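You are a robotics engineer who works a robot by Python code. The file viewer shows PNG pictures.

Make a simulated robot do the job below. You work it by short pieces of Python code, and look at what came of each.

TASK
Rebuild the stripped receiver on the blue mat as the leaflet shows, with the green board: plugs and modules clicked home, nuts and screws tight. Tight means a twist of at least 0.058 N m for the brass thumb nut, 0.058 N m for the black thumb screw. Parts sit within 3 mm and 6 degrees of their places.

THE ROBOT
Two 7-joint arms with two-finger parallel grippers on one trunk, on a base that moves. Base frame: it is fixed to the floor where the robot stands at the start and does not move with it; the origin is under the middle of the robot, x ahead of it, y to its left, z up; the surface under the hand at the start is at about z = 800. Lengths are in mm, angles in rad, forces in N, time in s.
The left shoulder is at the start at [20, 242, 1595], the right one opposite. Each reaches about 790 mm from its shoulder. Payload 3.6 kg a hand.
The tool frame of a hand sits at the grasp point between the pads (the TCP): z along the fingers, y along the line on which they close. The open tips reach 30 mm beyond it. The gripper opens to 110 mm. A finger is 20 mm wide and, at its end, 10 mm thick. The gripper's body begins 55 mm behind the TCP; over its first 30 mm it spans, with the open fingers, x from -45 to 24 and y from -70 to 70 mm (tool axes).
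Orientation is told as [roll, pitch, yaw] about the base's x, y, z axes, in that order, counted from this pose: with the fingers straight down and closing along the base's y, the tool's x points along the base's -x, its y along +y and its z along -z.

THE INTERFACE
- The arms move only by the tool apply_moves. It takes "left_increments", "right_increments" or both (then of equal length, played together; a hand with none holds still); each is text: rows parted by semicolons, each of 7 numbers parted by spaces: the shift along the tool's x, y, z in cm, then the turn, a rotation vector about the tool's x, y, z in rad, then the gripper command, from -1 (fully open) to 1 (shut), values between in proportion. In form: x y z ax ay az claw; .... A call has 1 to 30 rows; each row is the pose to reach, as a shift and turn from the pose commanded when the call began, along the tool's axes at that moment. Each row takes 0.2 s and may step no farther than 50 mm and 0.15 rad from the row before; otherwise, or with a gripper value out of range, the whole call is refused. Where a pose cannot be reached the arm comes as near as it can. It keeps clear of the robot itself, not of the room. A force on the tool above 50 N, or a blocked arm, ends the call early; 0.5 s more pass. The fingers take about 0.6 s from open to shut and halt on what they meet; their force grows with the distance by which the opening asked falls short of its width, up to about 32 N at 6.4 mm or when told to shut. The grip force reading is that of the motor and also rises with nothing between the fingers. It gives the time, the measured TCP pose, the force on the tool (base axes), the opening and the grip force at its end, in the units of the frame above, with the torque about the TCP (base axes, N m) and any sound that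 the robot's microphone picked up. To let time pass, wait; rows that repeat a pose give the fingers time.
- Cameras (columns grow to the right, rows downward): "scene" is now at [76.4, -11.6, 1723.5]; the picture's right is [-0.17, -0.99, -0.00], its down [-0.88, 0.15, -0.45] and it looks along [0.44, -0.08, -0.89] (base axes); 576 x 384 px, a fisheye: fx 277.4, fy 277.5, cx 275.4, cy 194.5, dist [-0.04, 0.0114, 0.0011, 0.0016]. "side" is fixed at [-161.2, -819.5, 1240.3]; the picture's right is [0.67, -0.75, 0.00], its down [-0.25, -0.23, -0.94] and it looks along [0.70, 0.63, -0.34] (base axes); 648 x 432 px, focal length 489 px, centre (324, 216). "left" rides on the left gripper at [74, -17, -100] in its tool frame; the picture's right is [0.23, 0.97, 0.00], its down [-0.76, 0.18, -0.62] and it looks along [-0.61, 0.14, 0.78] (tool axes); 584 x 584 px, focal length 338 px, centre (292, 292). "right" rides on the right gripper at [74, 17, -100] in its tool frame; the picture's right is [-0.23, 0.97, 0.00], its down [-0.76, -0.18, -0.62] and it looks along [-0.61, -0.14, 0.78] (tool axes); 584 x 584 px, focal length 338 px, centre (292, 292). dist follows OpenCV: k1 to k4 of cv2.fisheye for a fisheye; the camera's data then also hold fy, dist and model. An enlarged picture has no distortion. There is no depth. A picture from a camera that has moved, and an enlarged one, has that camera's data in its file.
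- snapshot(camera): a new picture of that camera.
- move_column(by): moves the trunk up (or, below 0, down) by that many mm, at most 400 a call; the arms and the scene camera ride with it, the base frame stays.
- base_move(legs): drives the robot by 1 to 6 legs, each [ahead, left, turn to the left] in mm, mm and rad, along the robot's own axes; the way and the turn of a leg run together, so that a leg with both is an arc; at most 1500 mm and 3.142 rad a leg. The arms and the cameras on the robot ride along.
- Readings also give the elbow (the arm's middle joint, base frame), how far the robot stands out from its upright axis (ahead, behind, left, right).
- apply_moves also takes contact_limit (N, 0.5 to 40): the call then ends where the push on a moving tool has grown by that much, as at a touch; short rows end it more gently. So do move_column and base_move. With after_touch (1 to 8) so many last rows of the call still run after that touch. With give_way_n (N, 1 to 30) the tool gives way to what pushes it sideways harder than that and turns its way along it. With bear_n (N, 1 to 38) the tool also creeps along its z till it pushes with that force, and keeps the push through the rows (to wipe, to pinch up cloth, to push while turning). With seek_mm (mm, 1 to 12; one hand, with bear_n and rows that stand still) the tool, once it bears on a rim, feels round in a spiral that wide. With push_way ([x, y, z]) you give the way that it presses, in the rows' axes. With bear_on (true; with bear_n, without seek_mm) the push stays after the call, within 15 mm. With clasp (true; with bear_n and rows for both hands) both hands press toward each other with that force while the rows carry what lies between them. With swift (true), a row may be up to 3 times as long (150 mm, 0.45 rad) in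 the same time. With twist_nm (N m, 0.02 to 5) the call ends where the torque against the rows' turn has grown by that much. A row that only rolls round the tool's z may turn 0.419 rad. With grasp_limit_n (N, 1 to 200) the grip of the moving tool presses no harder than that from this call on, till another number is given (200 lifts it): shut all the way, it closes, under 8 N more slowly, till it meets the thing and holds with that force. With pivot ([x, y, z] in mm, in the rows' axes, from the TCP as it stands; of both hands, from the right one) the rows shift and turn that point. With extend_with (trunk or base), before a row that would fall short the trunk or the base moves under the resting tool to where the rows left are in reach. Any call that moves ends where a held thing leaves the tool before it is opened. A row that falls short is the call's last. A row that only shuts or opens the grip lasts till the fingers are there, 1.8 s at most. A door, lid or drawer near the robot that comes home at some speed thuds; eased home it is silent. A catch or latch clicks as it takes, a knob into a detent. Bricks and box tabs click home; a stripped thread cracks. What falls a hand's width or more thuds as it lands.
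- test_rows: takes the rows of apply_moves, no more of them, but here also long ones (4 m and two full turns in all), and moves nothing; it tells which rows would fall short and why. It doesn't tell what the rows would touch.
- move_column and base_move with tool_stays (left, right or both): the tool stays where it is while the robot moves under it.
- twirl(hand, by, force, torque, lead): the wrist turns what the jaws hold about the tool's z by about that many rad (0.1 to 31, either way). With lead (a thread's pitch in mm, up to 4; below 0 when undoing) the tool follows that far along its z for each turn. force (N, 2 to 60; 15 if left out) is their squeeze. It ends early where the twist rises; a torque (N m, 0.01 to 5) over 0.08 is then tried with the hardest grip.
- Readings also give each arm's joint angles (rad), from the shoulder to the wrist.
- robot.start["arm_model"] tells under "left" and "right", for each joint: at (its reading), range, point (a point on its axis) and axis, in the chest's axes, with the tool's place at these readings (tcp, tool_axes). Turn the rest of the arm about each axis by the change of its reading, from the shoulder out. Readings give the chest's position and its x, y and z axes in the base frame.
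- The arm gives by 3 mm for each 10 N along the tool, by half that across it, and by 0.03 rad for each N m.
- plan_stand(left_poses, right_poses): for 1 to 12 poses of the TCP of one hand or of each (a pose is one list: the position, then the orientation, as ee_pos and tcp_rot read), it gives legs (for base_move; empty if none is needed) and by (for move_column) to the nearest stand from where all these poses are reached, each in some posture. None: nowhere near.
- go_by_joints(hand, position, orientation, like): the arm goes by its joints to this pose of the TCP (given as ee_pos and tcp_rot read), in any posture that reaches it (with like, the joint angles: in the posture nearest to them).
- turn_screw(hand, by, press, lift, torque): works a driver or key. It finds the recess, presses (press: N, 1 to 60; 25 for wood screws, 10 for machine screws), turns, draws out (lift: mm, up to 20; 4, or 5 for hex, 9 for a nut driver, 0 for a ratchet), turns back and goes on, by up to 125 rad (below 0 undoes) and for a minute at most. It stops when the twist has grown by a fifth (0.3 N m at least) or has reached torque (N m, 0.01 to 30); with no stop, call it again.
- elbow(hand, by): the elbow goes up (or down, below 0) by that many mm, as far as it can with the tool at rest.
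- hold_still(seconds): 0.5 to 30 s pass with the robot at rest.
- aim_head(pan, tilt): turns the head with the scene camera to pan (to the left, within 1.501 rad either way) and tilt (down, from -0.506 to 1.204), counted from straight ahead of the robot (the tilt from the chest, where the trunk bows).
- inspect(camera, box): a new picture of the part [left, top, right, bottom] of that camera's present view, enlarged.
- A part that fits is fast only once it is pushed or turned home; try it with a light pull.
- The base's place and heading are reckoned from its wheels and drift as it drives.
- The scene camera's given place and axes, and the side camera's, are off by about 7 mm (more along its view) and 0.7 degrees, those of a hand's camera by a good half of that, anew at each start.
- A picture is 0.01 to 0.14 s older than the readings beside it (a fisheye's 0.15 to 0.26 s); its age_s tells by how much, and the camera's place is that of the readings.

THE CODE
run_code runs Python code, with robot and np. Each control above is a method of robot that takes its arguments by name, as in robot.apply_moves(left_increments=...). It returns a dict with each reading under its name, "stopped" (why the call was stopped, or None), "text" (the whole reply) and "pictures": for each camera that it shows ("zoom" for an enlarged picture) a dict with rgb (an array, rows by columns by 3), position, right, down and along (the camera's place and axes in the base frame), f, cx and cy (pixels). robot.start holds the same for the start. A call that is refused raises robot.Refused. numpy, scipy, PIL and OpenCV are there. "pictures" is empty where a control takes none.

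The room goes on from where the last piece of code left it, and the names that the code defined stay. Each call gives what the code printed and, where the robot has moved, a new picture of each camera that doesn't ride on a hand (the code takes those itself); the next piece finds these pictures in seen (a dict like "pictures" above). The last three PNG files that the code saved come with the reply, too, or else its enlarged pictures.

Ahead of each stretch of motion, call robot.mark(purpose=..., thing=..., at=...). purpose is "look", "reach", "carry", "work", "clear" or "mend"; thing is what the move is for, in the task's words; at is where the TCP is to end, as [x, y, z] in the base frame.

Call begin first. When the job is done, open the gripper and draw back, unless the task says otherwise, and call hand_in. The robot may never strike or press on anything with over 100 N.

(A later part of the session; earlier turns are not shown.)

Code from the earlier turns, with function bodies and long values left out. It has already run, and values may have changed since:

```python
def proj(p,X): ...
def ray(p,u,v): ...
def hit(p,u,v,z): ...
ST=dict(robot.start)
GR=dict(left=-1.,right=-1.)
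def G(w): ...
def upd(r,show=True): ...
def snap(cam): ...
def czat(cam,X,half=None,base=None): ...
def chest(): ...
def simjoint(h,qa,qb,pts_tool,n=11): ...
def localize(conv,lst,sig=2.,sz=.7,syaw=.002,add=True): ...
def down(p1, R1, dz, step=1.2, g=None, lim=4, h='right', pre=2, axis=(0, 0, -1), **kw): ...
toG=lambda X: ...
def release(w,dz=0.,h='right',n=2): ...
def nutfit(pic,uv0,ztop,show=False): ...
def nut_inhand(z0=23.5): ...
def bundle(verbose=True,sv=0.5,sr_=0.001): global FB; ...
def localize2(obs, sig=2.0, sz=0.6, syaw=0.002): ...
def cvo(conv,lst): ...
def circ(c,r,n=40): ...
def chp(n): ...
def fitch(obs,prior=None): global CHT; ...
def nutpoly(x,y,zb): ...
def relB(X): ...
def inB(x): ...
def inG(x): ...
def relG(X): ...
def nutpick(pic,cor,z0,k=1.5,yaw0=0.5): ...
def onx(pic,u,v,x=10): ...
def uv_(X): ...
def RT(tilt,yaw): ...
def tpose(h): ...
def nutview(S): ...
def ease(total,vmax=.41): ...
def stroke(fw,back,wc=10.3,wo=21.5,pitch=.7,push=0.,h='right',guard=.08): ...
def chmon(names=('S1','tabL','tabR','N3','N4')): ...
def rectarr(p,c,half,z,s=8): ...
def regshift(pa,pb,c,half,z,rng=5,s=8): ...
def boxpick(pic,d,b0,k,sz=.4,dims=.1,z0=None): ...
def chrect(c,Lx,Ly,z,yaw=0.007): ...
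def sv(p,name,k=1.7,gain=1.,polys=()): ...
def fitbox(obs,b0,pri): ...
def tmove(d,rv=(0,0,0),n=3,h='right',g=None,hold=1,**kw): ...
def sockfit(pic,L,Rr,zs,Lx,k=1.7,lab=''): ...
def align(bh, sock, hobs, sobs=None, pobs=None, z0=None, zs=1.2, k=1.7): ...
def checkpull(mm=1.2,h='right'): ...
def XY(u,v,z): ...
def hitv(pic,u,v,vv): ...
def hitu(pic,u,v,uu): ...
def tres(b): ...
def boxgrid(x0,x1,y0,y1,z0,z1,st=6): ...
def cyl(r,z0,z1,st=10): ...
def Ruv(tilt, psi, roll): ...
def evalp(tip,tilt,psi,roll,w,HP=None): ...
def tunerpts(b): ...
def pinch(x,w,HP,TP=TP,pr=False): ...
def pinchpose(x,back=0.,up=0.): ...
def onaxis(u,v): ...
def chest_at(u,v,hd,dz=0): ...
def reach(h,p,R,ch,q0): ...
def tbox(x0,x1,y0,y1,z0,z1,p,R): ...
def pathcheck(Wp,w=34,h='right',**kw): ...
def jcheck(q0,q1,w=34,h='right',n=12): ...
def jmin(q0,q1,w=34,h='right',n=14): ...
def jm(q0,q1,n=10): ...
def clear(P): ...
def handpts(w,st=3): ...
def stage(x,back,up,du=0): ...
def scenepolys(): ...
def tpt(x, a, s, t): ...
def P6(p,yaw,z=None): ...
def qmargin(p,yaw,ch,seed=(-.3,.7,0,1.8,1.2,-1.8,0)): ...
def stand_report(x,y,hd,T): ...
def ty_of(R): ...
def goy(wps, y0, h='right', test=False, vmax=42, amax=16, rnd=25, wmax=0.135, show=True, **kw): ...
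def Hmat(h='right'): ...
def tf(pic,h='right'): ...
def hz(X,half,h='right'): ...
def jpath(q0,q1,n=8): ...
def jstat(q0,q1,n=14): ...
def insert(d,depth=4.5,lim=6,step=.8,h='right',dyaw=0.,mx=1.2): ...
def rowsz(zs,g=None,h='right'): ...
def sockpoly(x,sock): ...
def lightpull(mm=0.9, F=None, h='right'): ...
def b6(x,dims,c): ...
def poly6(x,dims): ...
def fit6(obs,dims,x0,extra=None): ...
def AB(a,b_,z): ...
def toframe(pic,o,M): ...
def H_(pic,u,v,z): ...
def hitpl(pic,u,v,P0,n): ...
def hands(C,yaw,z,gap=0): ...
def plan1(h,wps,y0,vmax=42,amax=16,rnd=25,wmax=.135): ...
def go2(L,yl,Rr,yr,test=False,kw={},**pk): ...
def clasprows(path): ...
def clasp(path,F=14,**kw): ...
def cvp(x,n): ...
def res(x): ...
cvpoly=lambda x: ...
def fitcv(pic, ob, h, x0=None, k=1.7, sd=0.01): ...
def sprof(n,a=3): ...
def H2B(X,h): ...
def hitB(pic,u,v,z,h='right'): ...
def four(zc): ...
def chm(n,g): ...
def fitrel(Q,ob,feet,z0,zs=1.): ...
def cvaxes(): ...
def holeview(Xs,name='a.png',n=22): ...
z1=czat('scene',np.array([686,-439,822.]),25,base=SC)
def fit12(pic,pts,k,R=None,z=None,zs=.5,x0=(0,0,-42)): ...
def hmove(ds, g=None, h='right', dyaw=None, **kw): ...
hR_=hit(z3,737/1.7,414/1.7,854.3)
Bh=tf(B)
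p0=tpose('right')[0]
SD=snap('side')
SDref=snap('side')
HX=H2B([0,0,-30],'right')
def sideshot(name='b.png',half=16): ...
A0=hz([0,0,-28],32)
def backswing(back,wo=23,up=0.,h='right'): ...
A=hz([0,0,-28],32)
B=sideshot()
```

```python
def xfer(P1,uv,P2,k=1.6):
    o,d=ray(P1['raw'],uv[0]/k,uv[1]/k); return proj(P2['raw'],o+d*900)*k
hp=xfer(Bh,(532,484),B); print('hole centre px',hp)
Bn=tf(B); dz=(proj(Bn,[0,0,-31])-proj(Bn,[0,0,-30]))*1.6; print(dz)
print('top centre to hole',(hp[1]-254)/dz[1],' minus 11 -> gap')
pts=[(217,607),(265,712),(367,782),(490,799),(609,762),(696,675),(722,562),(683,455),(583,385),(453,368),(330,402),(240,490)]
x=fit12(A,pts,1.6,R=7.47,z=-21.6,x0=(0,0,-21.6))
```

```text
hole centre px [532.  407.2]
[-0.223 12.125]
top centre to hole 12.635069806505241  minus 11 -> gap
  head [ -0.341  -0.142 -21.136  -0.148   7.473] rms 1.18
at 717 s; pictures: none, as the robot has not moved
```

```python
r=stroke(4.6,4.6,wc=11.2,wo=23,pitch=.7)
if not r['stopped']: r=stroke(4.6,3.2,wc=11.2,wo=23,pitch=.7)
A=hz([0,0,-28],32); sv(A,'a.png',k=1.6,gain=1.6); B=sideshot(); print(ST["right joints allow a turn about the tool's z of"])
```

```text
turn t 721.6 None [-1.9, 0.0, 0.4] [0.06, 0.01, -0.01] 13.7 [0.001, -0.001, -1.202] [522.8, -293.7, 886.6] []
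back t 725.1 None [0.004, 0.001, -2.88] [ 0.57  0.52 -1.09  1.95  1.41 -2.11 -1.55] []
turn t 728.9 None [0.2, 0.5, 2.4] [-0.01, 0.03, -0.01] 13.6 [-0.001, 0.0, -1.197] [523.0, -293.7, 886.9] []
back t 731.5 None [0.0, 0.003, 2.005] [ 0.48  0.48 -0.98  1.95  1.4  -2.2  -0.18] []
[3.491, -2.793]
at 731 s; pictures: scene, side, a.png, b.png
```

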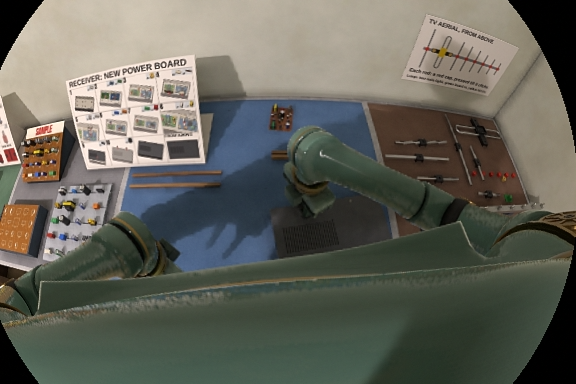

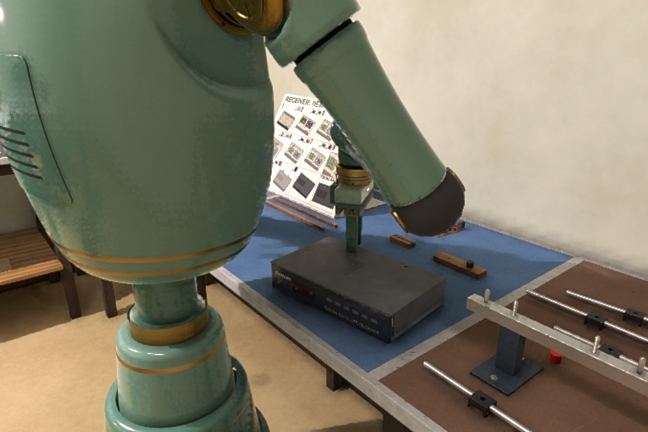

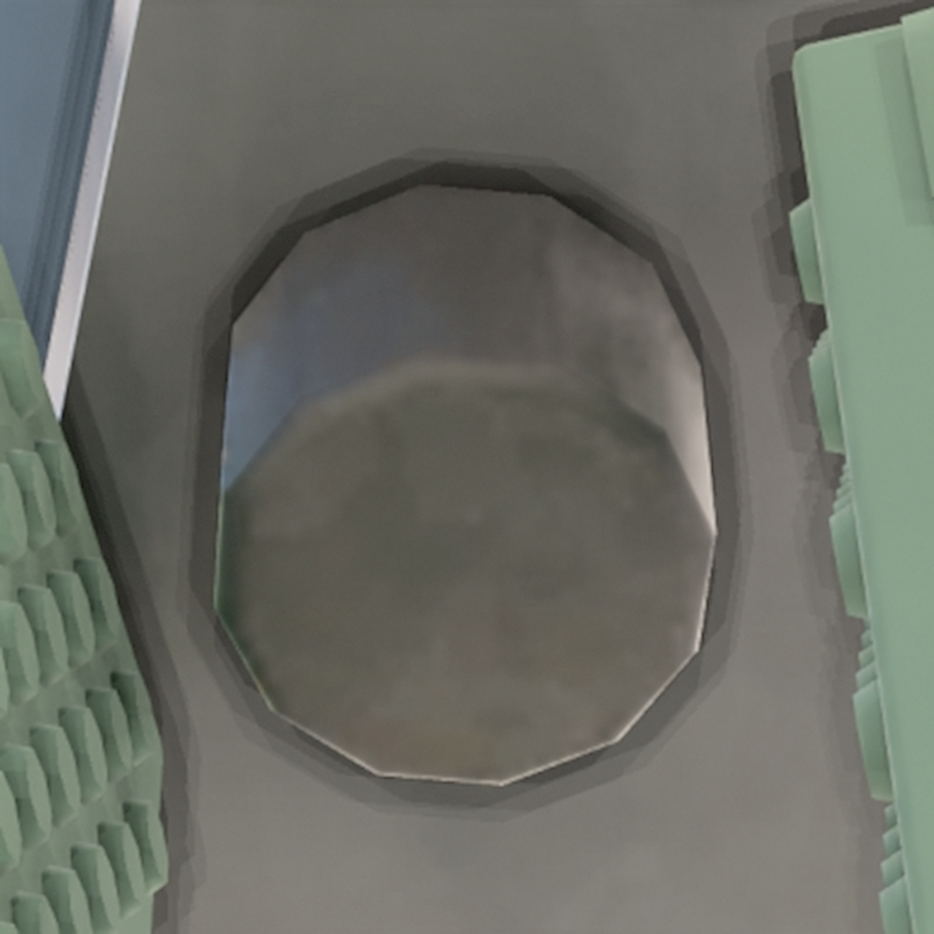

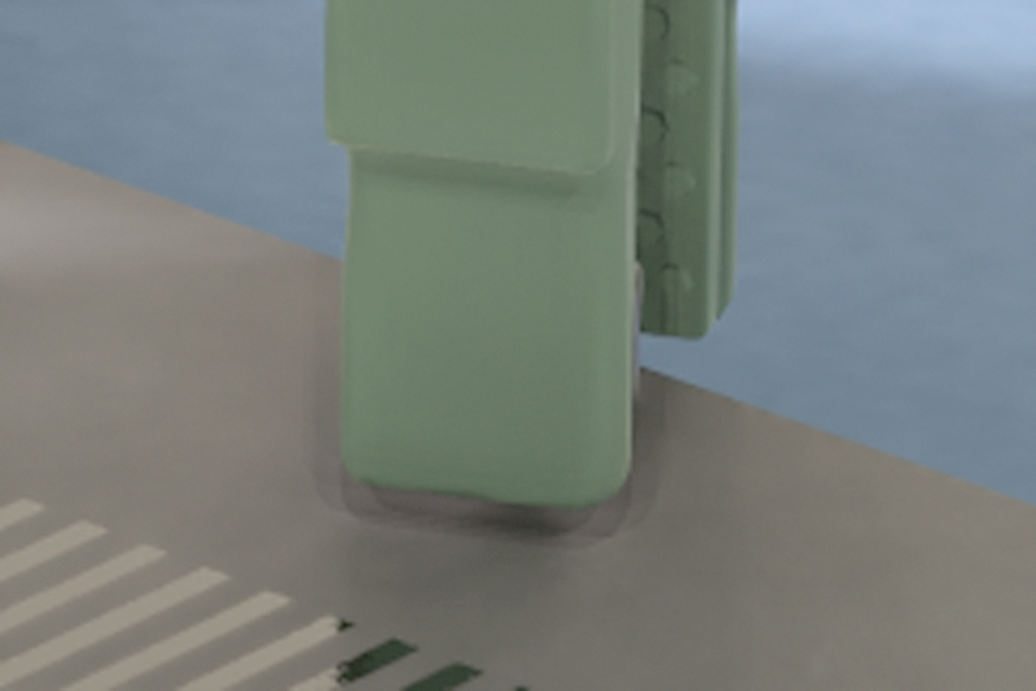

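```python
holeview([hR_],'a.png',n=26)
pts=[(214,608),(273,710),(380,775),(503,786),(618,743),(698,652),(717,535),(668,430),(566,370),(428,358),(302,402),(222,493)]
x=fit12(A,pts,1.6,R=7.47,z=-21.6,x0=(0,0,-21.6))
c=czat('scene',hR_,10,base=snap('scene')); print(c['position'],hR_)
```

```text
px/mm 37.84050708475155 down 2.6 mm -> [-27.  44.] rear 1 mm -> [-32. -26.]
  head [  0.138  -0.084 -21.034  -0.077   7.474] rms 1.25
[ 289.481 -181.346 1433.362] [ 524.101 -412.48   854.3  ]
at 731 s; pictures: a.png
```

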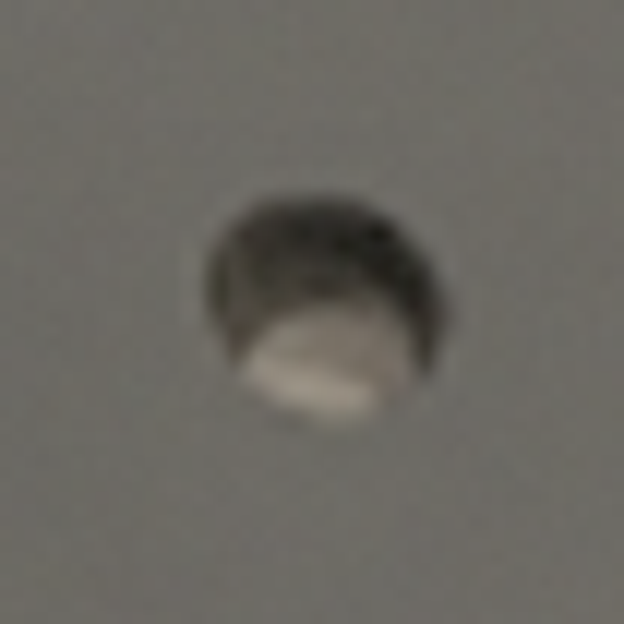

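```python
r=robot.twirl(hand='right',by=8,force=15,torque=0.09,lead=0.55); upd(r); GR['right']=G(ST['right_gripper_width'])
A=hz([0,0,-28],32); sv(A,'a.png',k=1.4,gain=1.6); B=sideshot(); holeview([hR_],'c.png',n=26);
```

```text
t 757.6 stop=None
 r p[522.9, -293.8, 886.4] r[-0.011, 0.0, 0.283] F[0.5, 0.2, 0.5] T[-0.04, 0.01, 0.03] w22.7 g0.1 q[ 0.67  0.55 -1.22  1.95  1.42 -2.02  1.59]
fingers rolled: 7.994 | strokes: 4
px/mm 37.817339477603845 down 2.6 mm -> [-27.  44.] rear 1 mm -> [ -2. -36.]
at 758 s; pictures: scene, side, a.png, b.png, c.png
```

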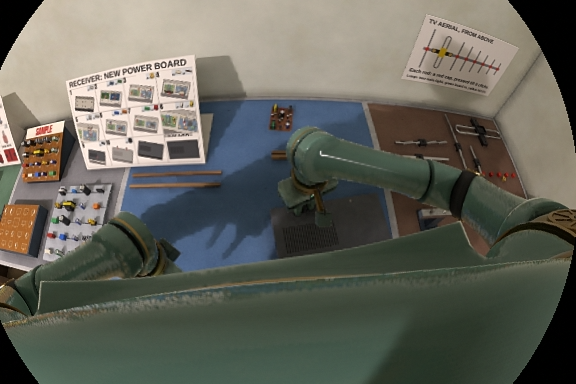

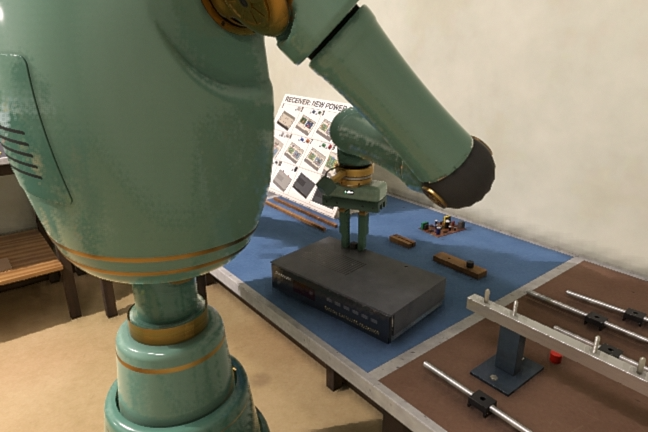

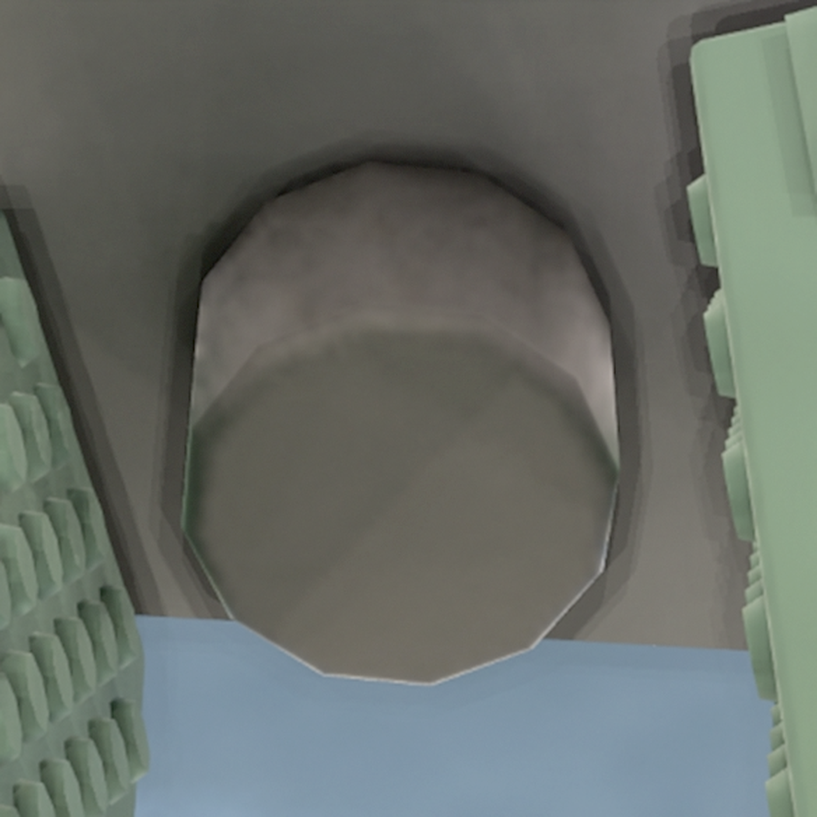

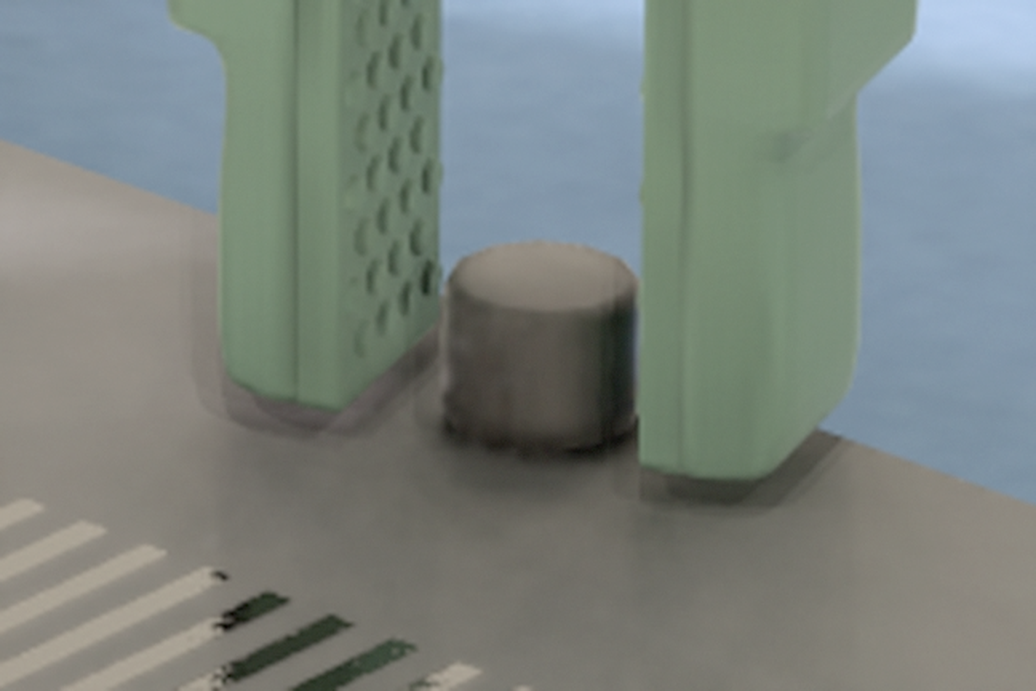

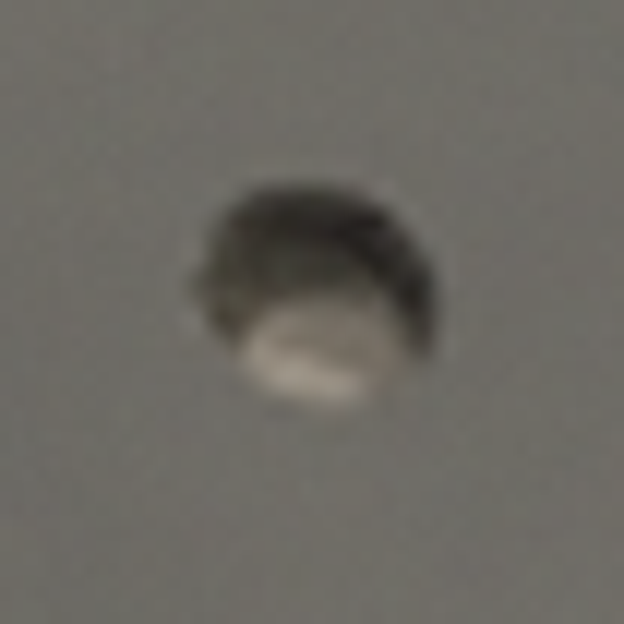

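```python
r=robot.twirl(hand='right',by=8,force=15,torque=0.09,lead=0.55); upd(r); GR['right']=G(ST['right_gripper_width'])
A=hz([0,0,-28],32); sv(A,'a.png',k=1.4,gain=1.6); B=sideshot(); holeview([hR_],'c.png',n=26);
```

```text
t 779.5 stop=the twist at the wrist rose to the torque asked for
 r p[524.2, -293.3, 885.3] r[-0.01, 0.004, 0.57] F[0.6, -0.4, 0.9] T[-0.02, -0.01, 0.02] w22.7 g0.0 q[ 0.78  0.58 -1.35  1.94  1.43 -1.91  1.32]
fingers rolled: 3.334 | strokes: 3 | stopped: the twist at the wrist rose to the torque asked for
px/mm 37.822263410992576 down 2.6 mm -> [-27.  44.] rear 1 mm -> [ -8. -36.]
at 779 s; pictures: scene, side, a.png, b.png, c.png
```

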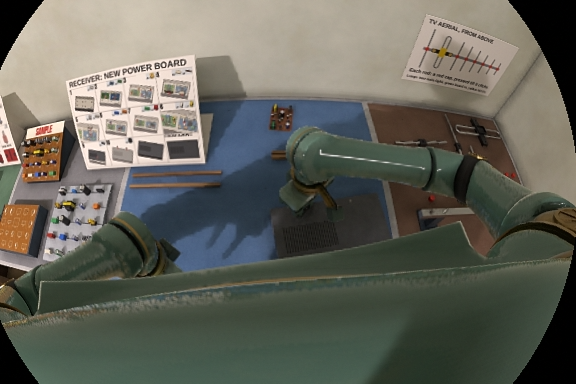

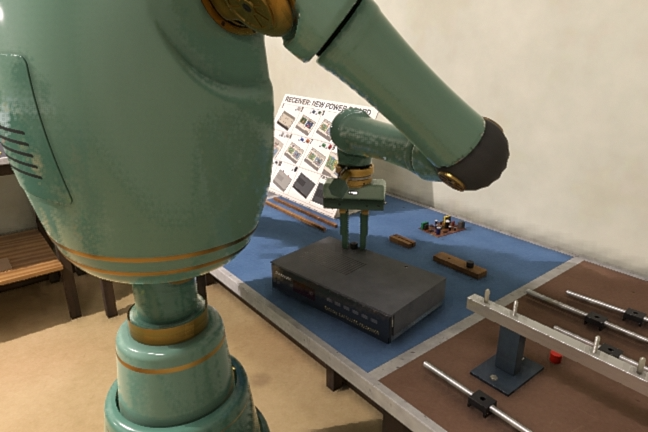

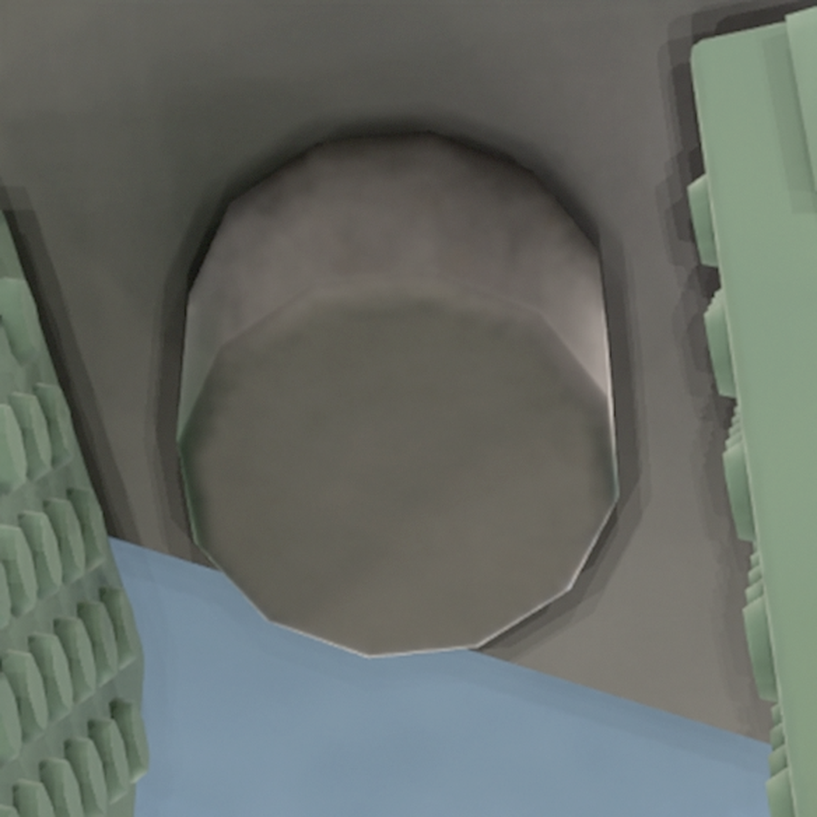

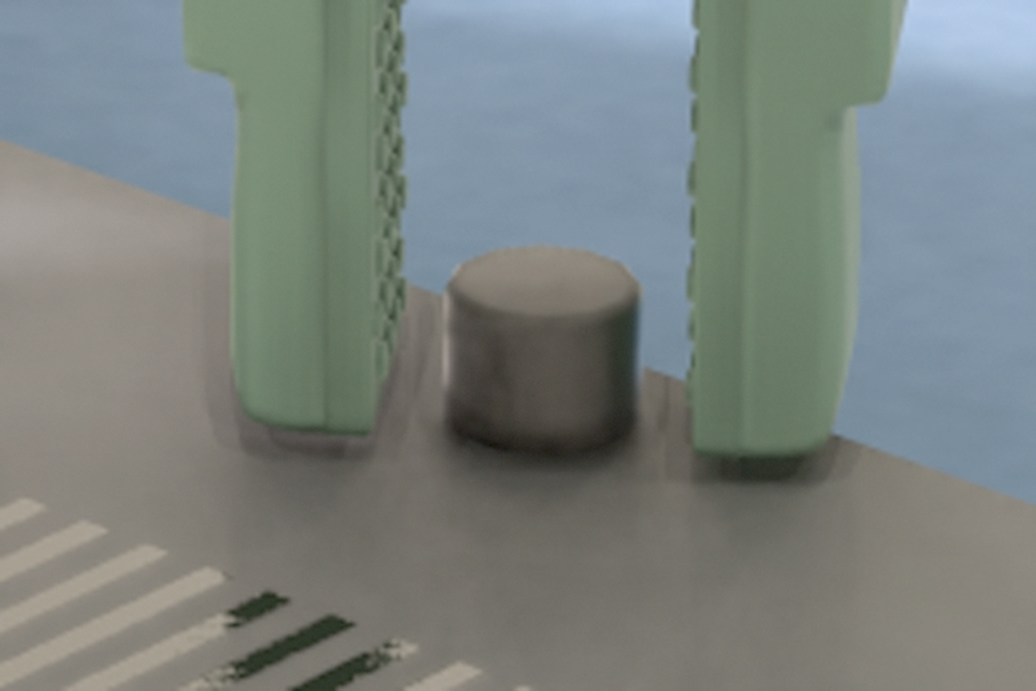

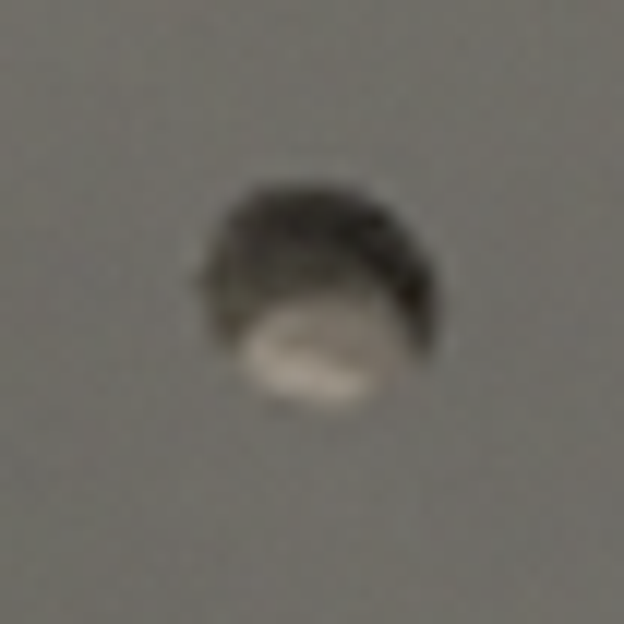

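```python
S1s=hit(z1,293/1.5,451/1.5,821.); S2=hit(z1,508/1.5,448/1.5,821.)-S1s+np.array([688.45,-410.87,820.73]); print(S2)
p0=tpose('right')[0]
W=[(p0+[0,0,32],0,.6,G(26)),(np.r_[S2[:2]+[-22,23],905.],0,2.05,G(30)),(np.r_[S2[:2],865.],0,2.2,G(30))]
if goy(W,.57,test=True):
    robot.mark(purpose='reach',thing='black thumb screw',at=[float(S2[0]),float(S2[1]),865])
    goy(W,.57,rnd=16,amax=13)
    A=hz([0,0,-44],30); sv(A,'a.png',k=1.6,gain=1.6)
    SD=snap('side'); B=czat('side',H2B([0,0,-40],'right'),25,base=SD); sv(B,'b.png',k=1.6,gain=1.6)
```

```text
[ 680.897 -460.181  820.73 ]
15 rows: every row is in reach
t 783.1 stop=None
 r p[679.2, -460.5, 864.9] r[0.001, -0.002, 2.196] F[0.7, -0.3, 0.1] T[0.0, -0.01, -0.01] w29.6 g0.0 q[ 0.88  0.66 -1.13  1.3   1.52 -1.61 -1.16]
right joints allow a turn about the tool's z of: [4.189, -1.745]
  cam-pose [ 679.84 -459.76  864.23] [0.003 2.198] err [-1.06  0.42 -0.77]
at 783 s; pictures: scene, side, a.png, b.png
```

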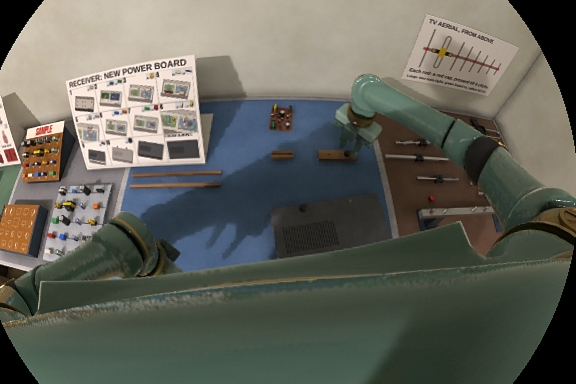

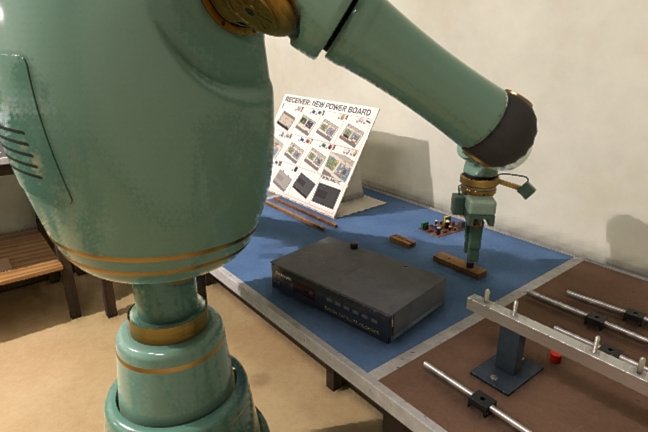

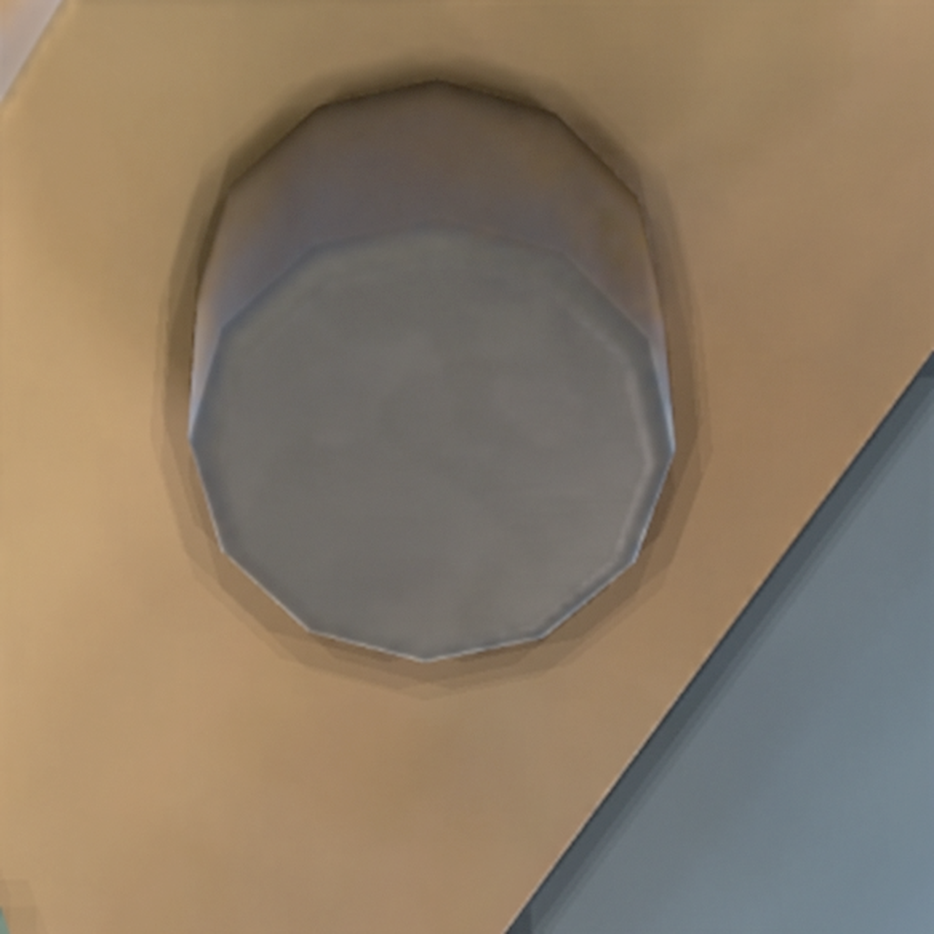

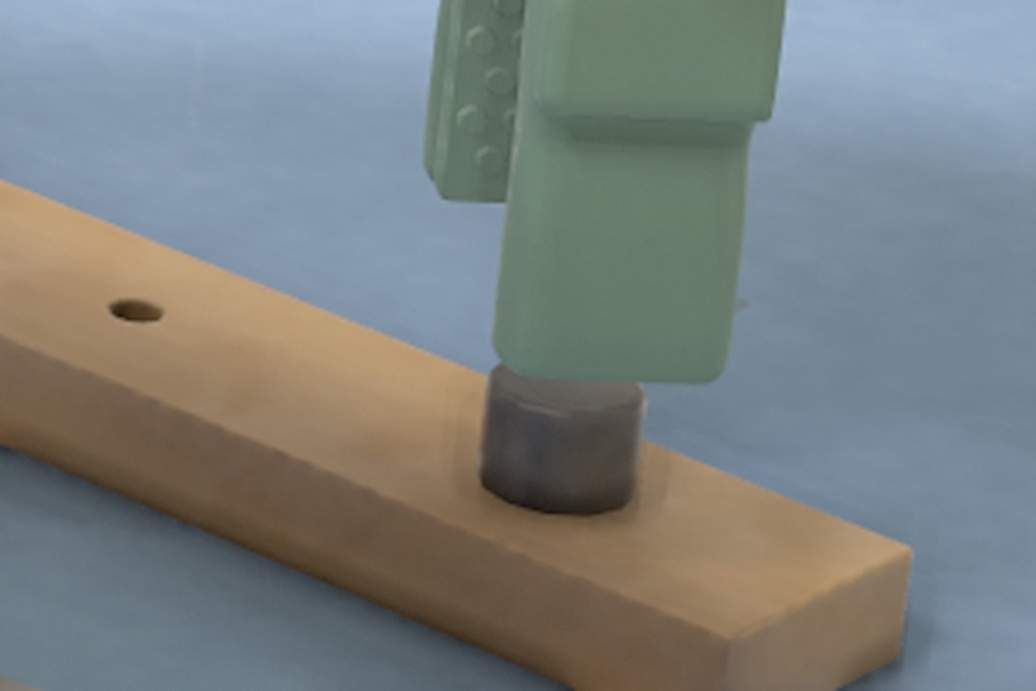

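```python
pts=[(188,440),(222,330),(315,250),(565,253),(650,338),(676,448),(636,562),(545,637),(425,662),(310,631),(221,550)]
x=fit12(A,pts,1.6,R=7.48,z=-43.2,zs=.4)
d=np.array([x[0],x[1],x[2]+21.9]); print(d)
if np.hypot(*d[:2])<3 and -23<d[2]<-19:
    robot.mark(purpose='reach',thing='black thumb screw',at=list(map(float,H2B(d,'right').round(1))))
    hmove([d*[.6,.6,.13],d*[1,1,.43],d*[1,1,.74],d*[1,1,.93],d],g=[G(28),G(26),G(24),G(22),G(22)])
    A=hz([0,0,-24],30); sv(A,'a.png',k=1.6,gain=1.6)
```

```text
head [  1.459   0.935 -42.962  -0.261   7.483] rms 0.64
[  1.459   0.935 -21.062]
t 784.3 stop=None
 r p[680.5, -460.6, 844.9] r[0.001, -0.003, 2.195] F[-0.7, -0.3, 0.7] T[-0.01, -0.02, 0.0] w21.9 g0.0 q[ 0.86  0.63 -1.13  1.23  1.48 -1.56 -1.22]
right joints allow a turn about the tool's z of: [4.189, -1.745]
at 784 s; pictures: scene, side, a.png
```

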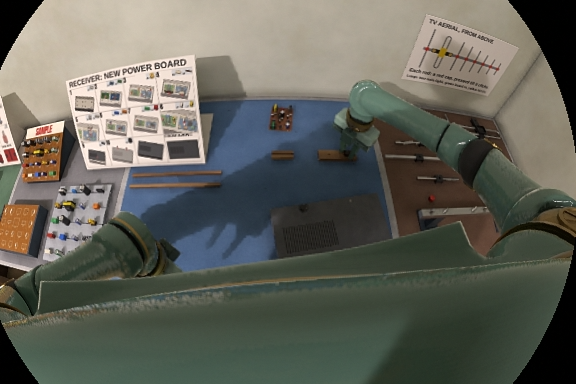

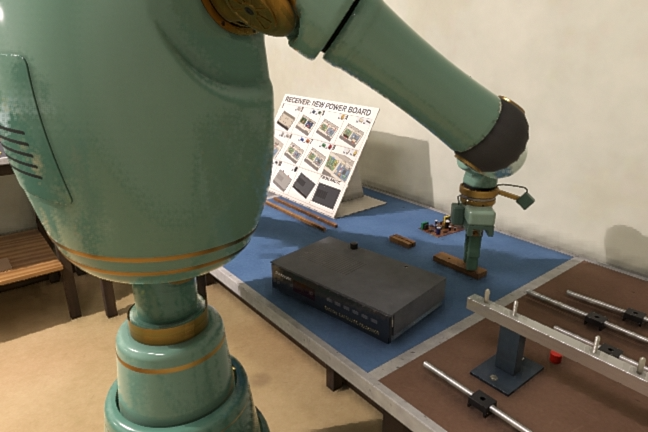

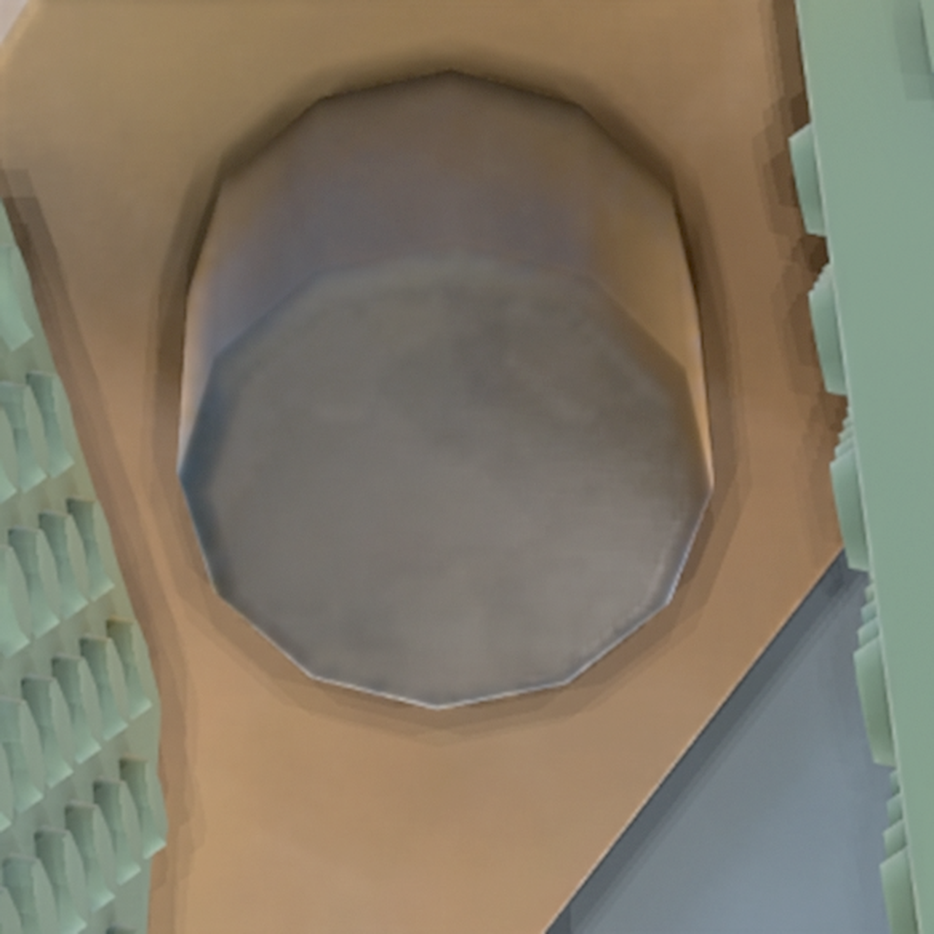

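```python
pts=[(177,474),(214,358),(686,369),(714,487),(670,604),(568,684),(438,710),(311,677),(216,595),(316,281),(590,281)]
x=fit12(A,pts,1.6,R=7.47); x=fit12(A,pts,1.6,z=-22.3,zs=.01); print(tpose('right')[0])
```

```text
head [  0.414   0.394 -22.708  -0.259   7.47 ] rms 0.89
  head [  0.651   0.341 -22.3    -0.259   7.446] rms 0.89
[ 680.571 -460.318  845.511]
at 784 s; pictures: none, as the robot has not moved
```

```python
robot.mark(purpose='carry',thing='black thumb screw',at=[float(hR_[0]),float(hR_[1]),907])
hmove([(.7,.35,-.5)]*1+[(.7,.35,-.5)],g=[G(19),1.])
if ST['right_grip_force']<25: print('grip not yet full'); 
p0=tpose('right')[0]
W=[(p0+[0,0,40],0,2.198,1.),(np.array([635,-446,915.]),0,2.6,1.),(np.r_[hR_[:2],907.],0,3.4,1.)]
if 11<ST['right_gripper_width']<16 and ST['right_grip_force']>25 and goy(W,2.2,test=True):
    goy(W,2.2,rnd=22,vmax=38,amax=11)
    A=hz([0,0,-40],40); sv(A,'a.png',k=1.6,gain=1.6)
    SD=snap('side'); B=czat('side',H2B([0,0,-42],'right'),20,base=SD); sv(B,'b.png',k=1.6,gain=1.6)
    A2=hz([0,0,-54],10); sv(A2,'c.png',k=1.6,gain=1.6)
```

```text
t 785.1 stop=None
 r p[682.5, -460.7, 844.2] r[0.001, -0.003, 2.195] F[-0.6, 1.1, -0.5] T[0.0, 0.02, 0.0] w13.6 g32.1 q[ 0.86  0.63 -1.13  1.22  1.48 -1.56 -1.22]
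right joints allow a turn about the tool's z of: [4.189, -1.745]
13 rows: every row is in reach
t 788.0 stop=None
 r p[523.4, -413.4, 905.8] r[0.002, -0.004, -2.882] F[0.6, -0.6, -0.1] T[0.0, -0.02, 0.0] w13.6 g32.0 q[ 0.75  0.95 -1.24  2.07  1.48 -1.74 -1.8 ]
right joints allow a turn about the tool's z of: [4.712, -1.222]
  cam-pose [ 523.91 -412.86  906.48] [ 0.002 -2.882] err [-0.19 -0.38 -0.52]
at 788 s; pictures: scene, side, a.png, b.png, c.png
```

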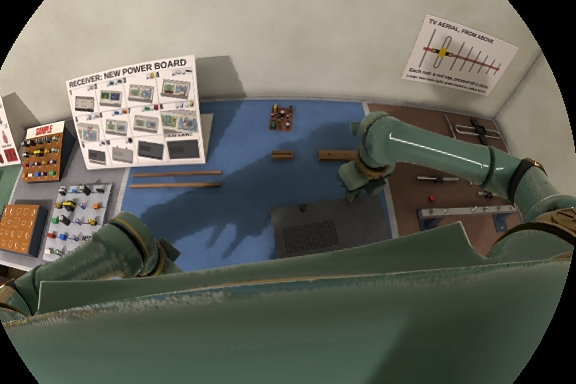

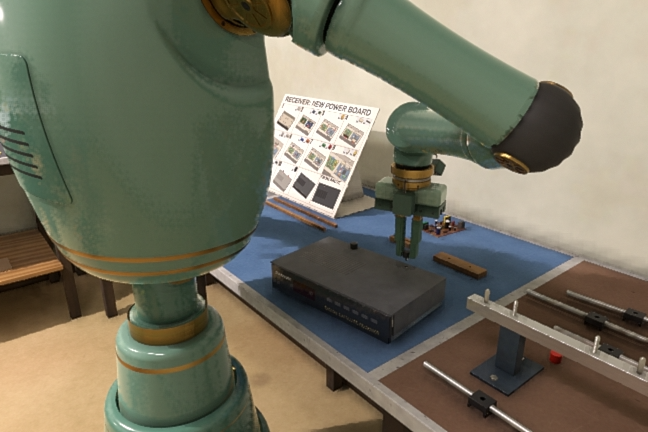

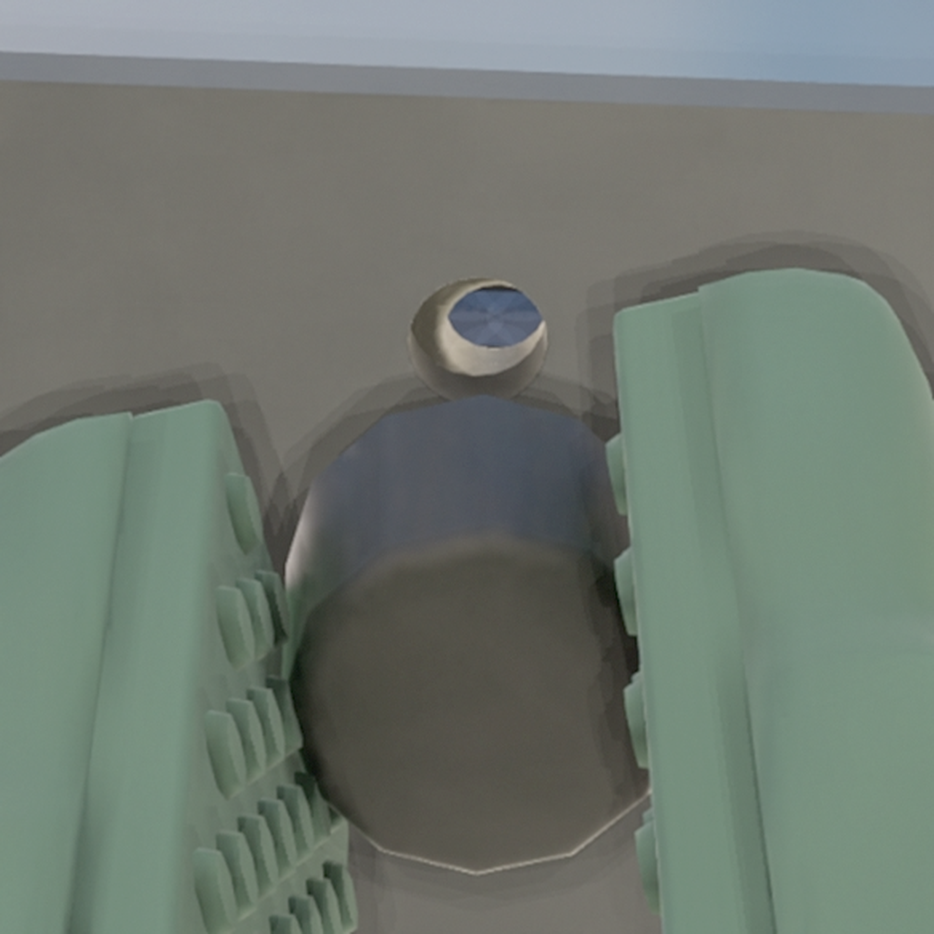

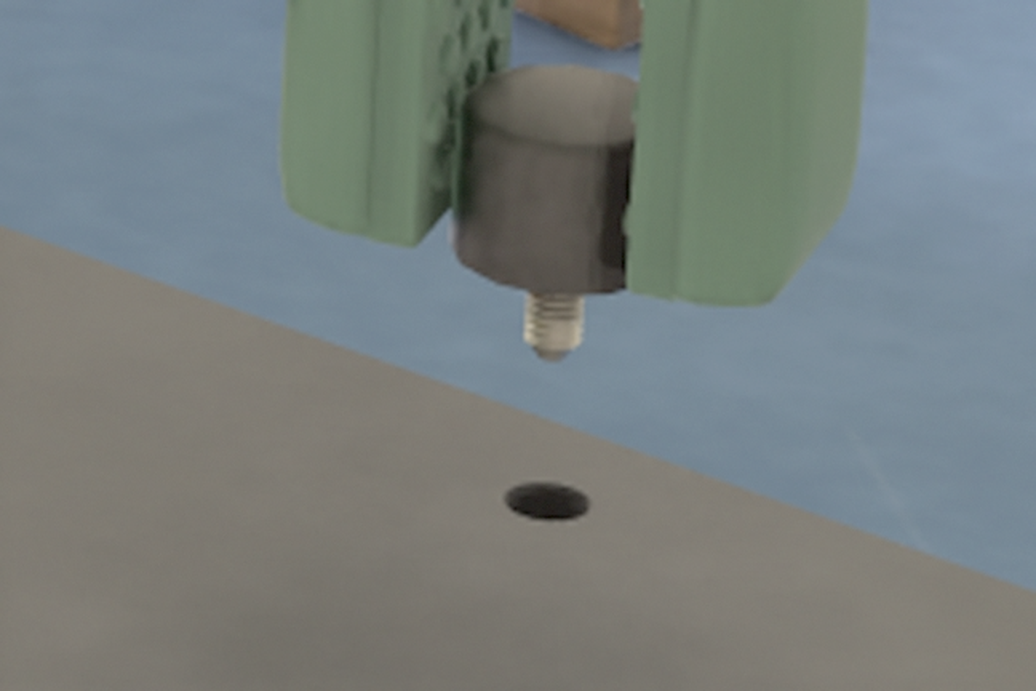

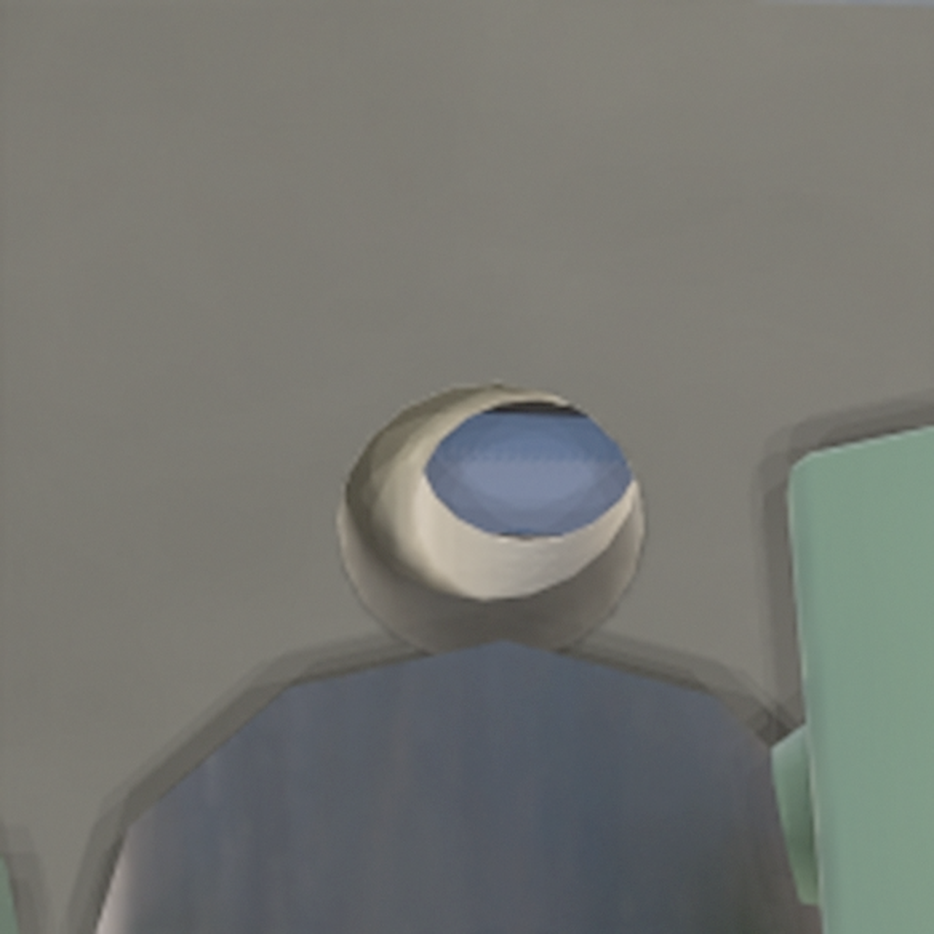

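```python
Bh=tf(B); k=1.6
pts=[(380,852),(476,873),(572,855),(651,790),(308,790),(388,555),(485,530)]
x=fit12(A,pts,k,R=7.47,z=-22.2,x0=(0,0,-22.2)); hd=x[:3]
tip=hd-[0,0,19]; o=np.array([551,355])-proj(Bh,tip)*k; print('tip',tip,o, 'top centre px',proj(Bh,hd)*k+o)
for zz in(-51,-52,-53,-54):
    X=hit(A2,492.5/k,524/k,zz); Xt=hit(A2,533/k,506/k,zz-2.9); print(zz,X.round(2),Xt.round(2),(proj(Bh,X)*k+o).round(1))
```

```text
head [ -0.882  -0.014 -22.569  -0.253   7.467] rms 0.89
tip [ -0.882  -0.014 -41.569] [25.164  7.793] top centre px [566.429 104.353]
-51 [  0.03  -0.39 -51.  ] [ -1.17  -0.96 -53.9 ] [552.6 473.9]
-52 [ -0.45  -0.29 -52.  ] [ -1.65  -0.87 -54.9 ] [548.3 489.3]
-53 [ -0.93  -0.18 -53.  ] [ -2.12  -0.77 -55.9 ] [544.  504.7]
-54 [ -1.41  -0.08 -54.  ] [ -2.6   -0.68 -56.9 ] [539.6 520.2]
at 788 s; pictures: none, as the robot has not moved
```

```python
p0=tpose('right')[0]
robot.mark(purpose='carry',thing='black thumb screw',at=list(map(float,H2B([-.75,-.7,-16],'right').round(1))))
r=hmove([(-.75,-.7,-z) for z in(2.5,6,8.8,10.6,12,13.1,14,14.8,15.5,16.2,16.9,17.6,18.3,19)],contact_limit=4); print((tpose('right')[0]-p0).round(2))
HX=H2B([0,0,-30],'right'); A=hz([0,0,-28],32); sv(A,'a.png',k=1.4,gain=1.6); B2=sideshot(); print(xfer(Bh,(547,501),B2))
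```

```text
t 790.9 stop=stopped in row 12 (right hand): the force on the tool changed by as much as was asked; the commanded pose now lies on the row's line, as far along as the tool got
 r p[521.7, -413.6, 890.1] r[0.005, 0.005, -2.884] F[1.9, -2.0, 0.8] T[-0.04, -0.06, -0.02] w13.6 g32.1 q[ 0.71  0.94 -1.25  2.04  1.41 -1.7  -1.82]
right joints allow a turn about the tool's z of: [4.887, -1.222] | stopped in row 12 (right hand): the force on the tool changed by as much as was asked; the commanded pose now lies on the row's line, as far along as the tool got
[ -2.08   0.08 -17.09]
[547.  424.2]
at 791 s; pictures: scene, side, a.png, b.png
```

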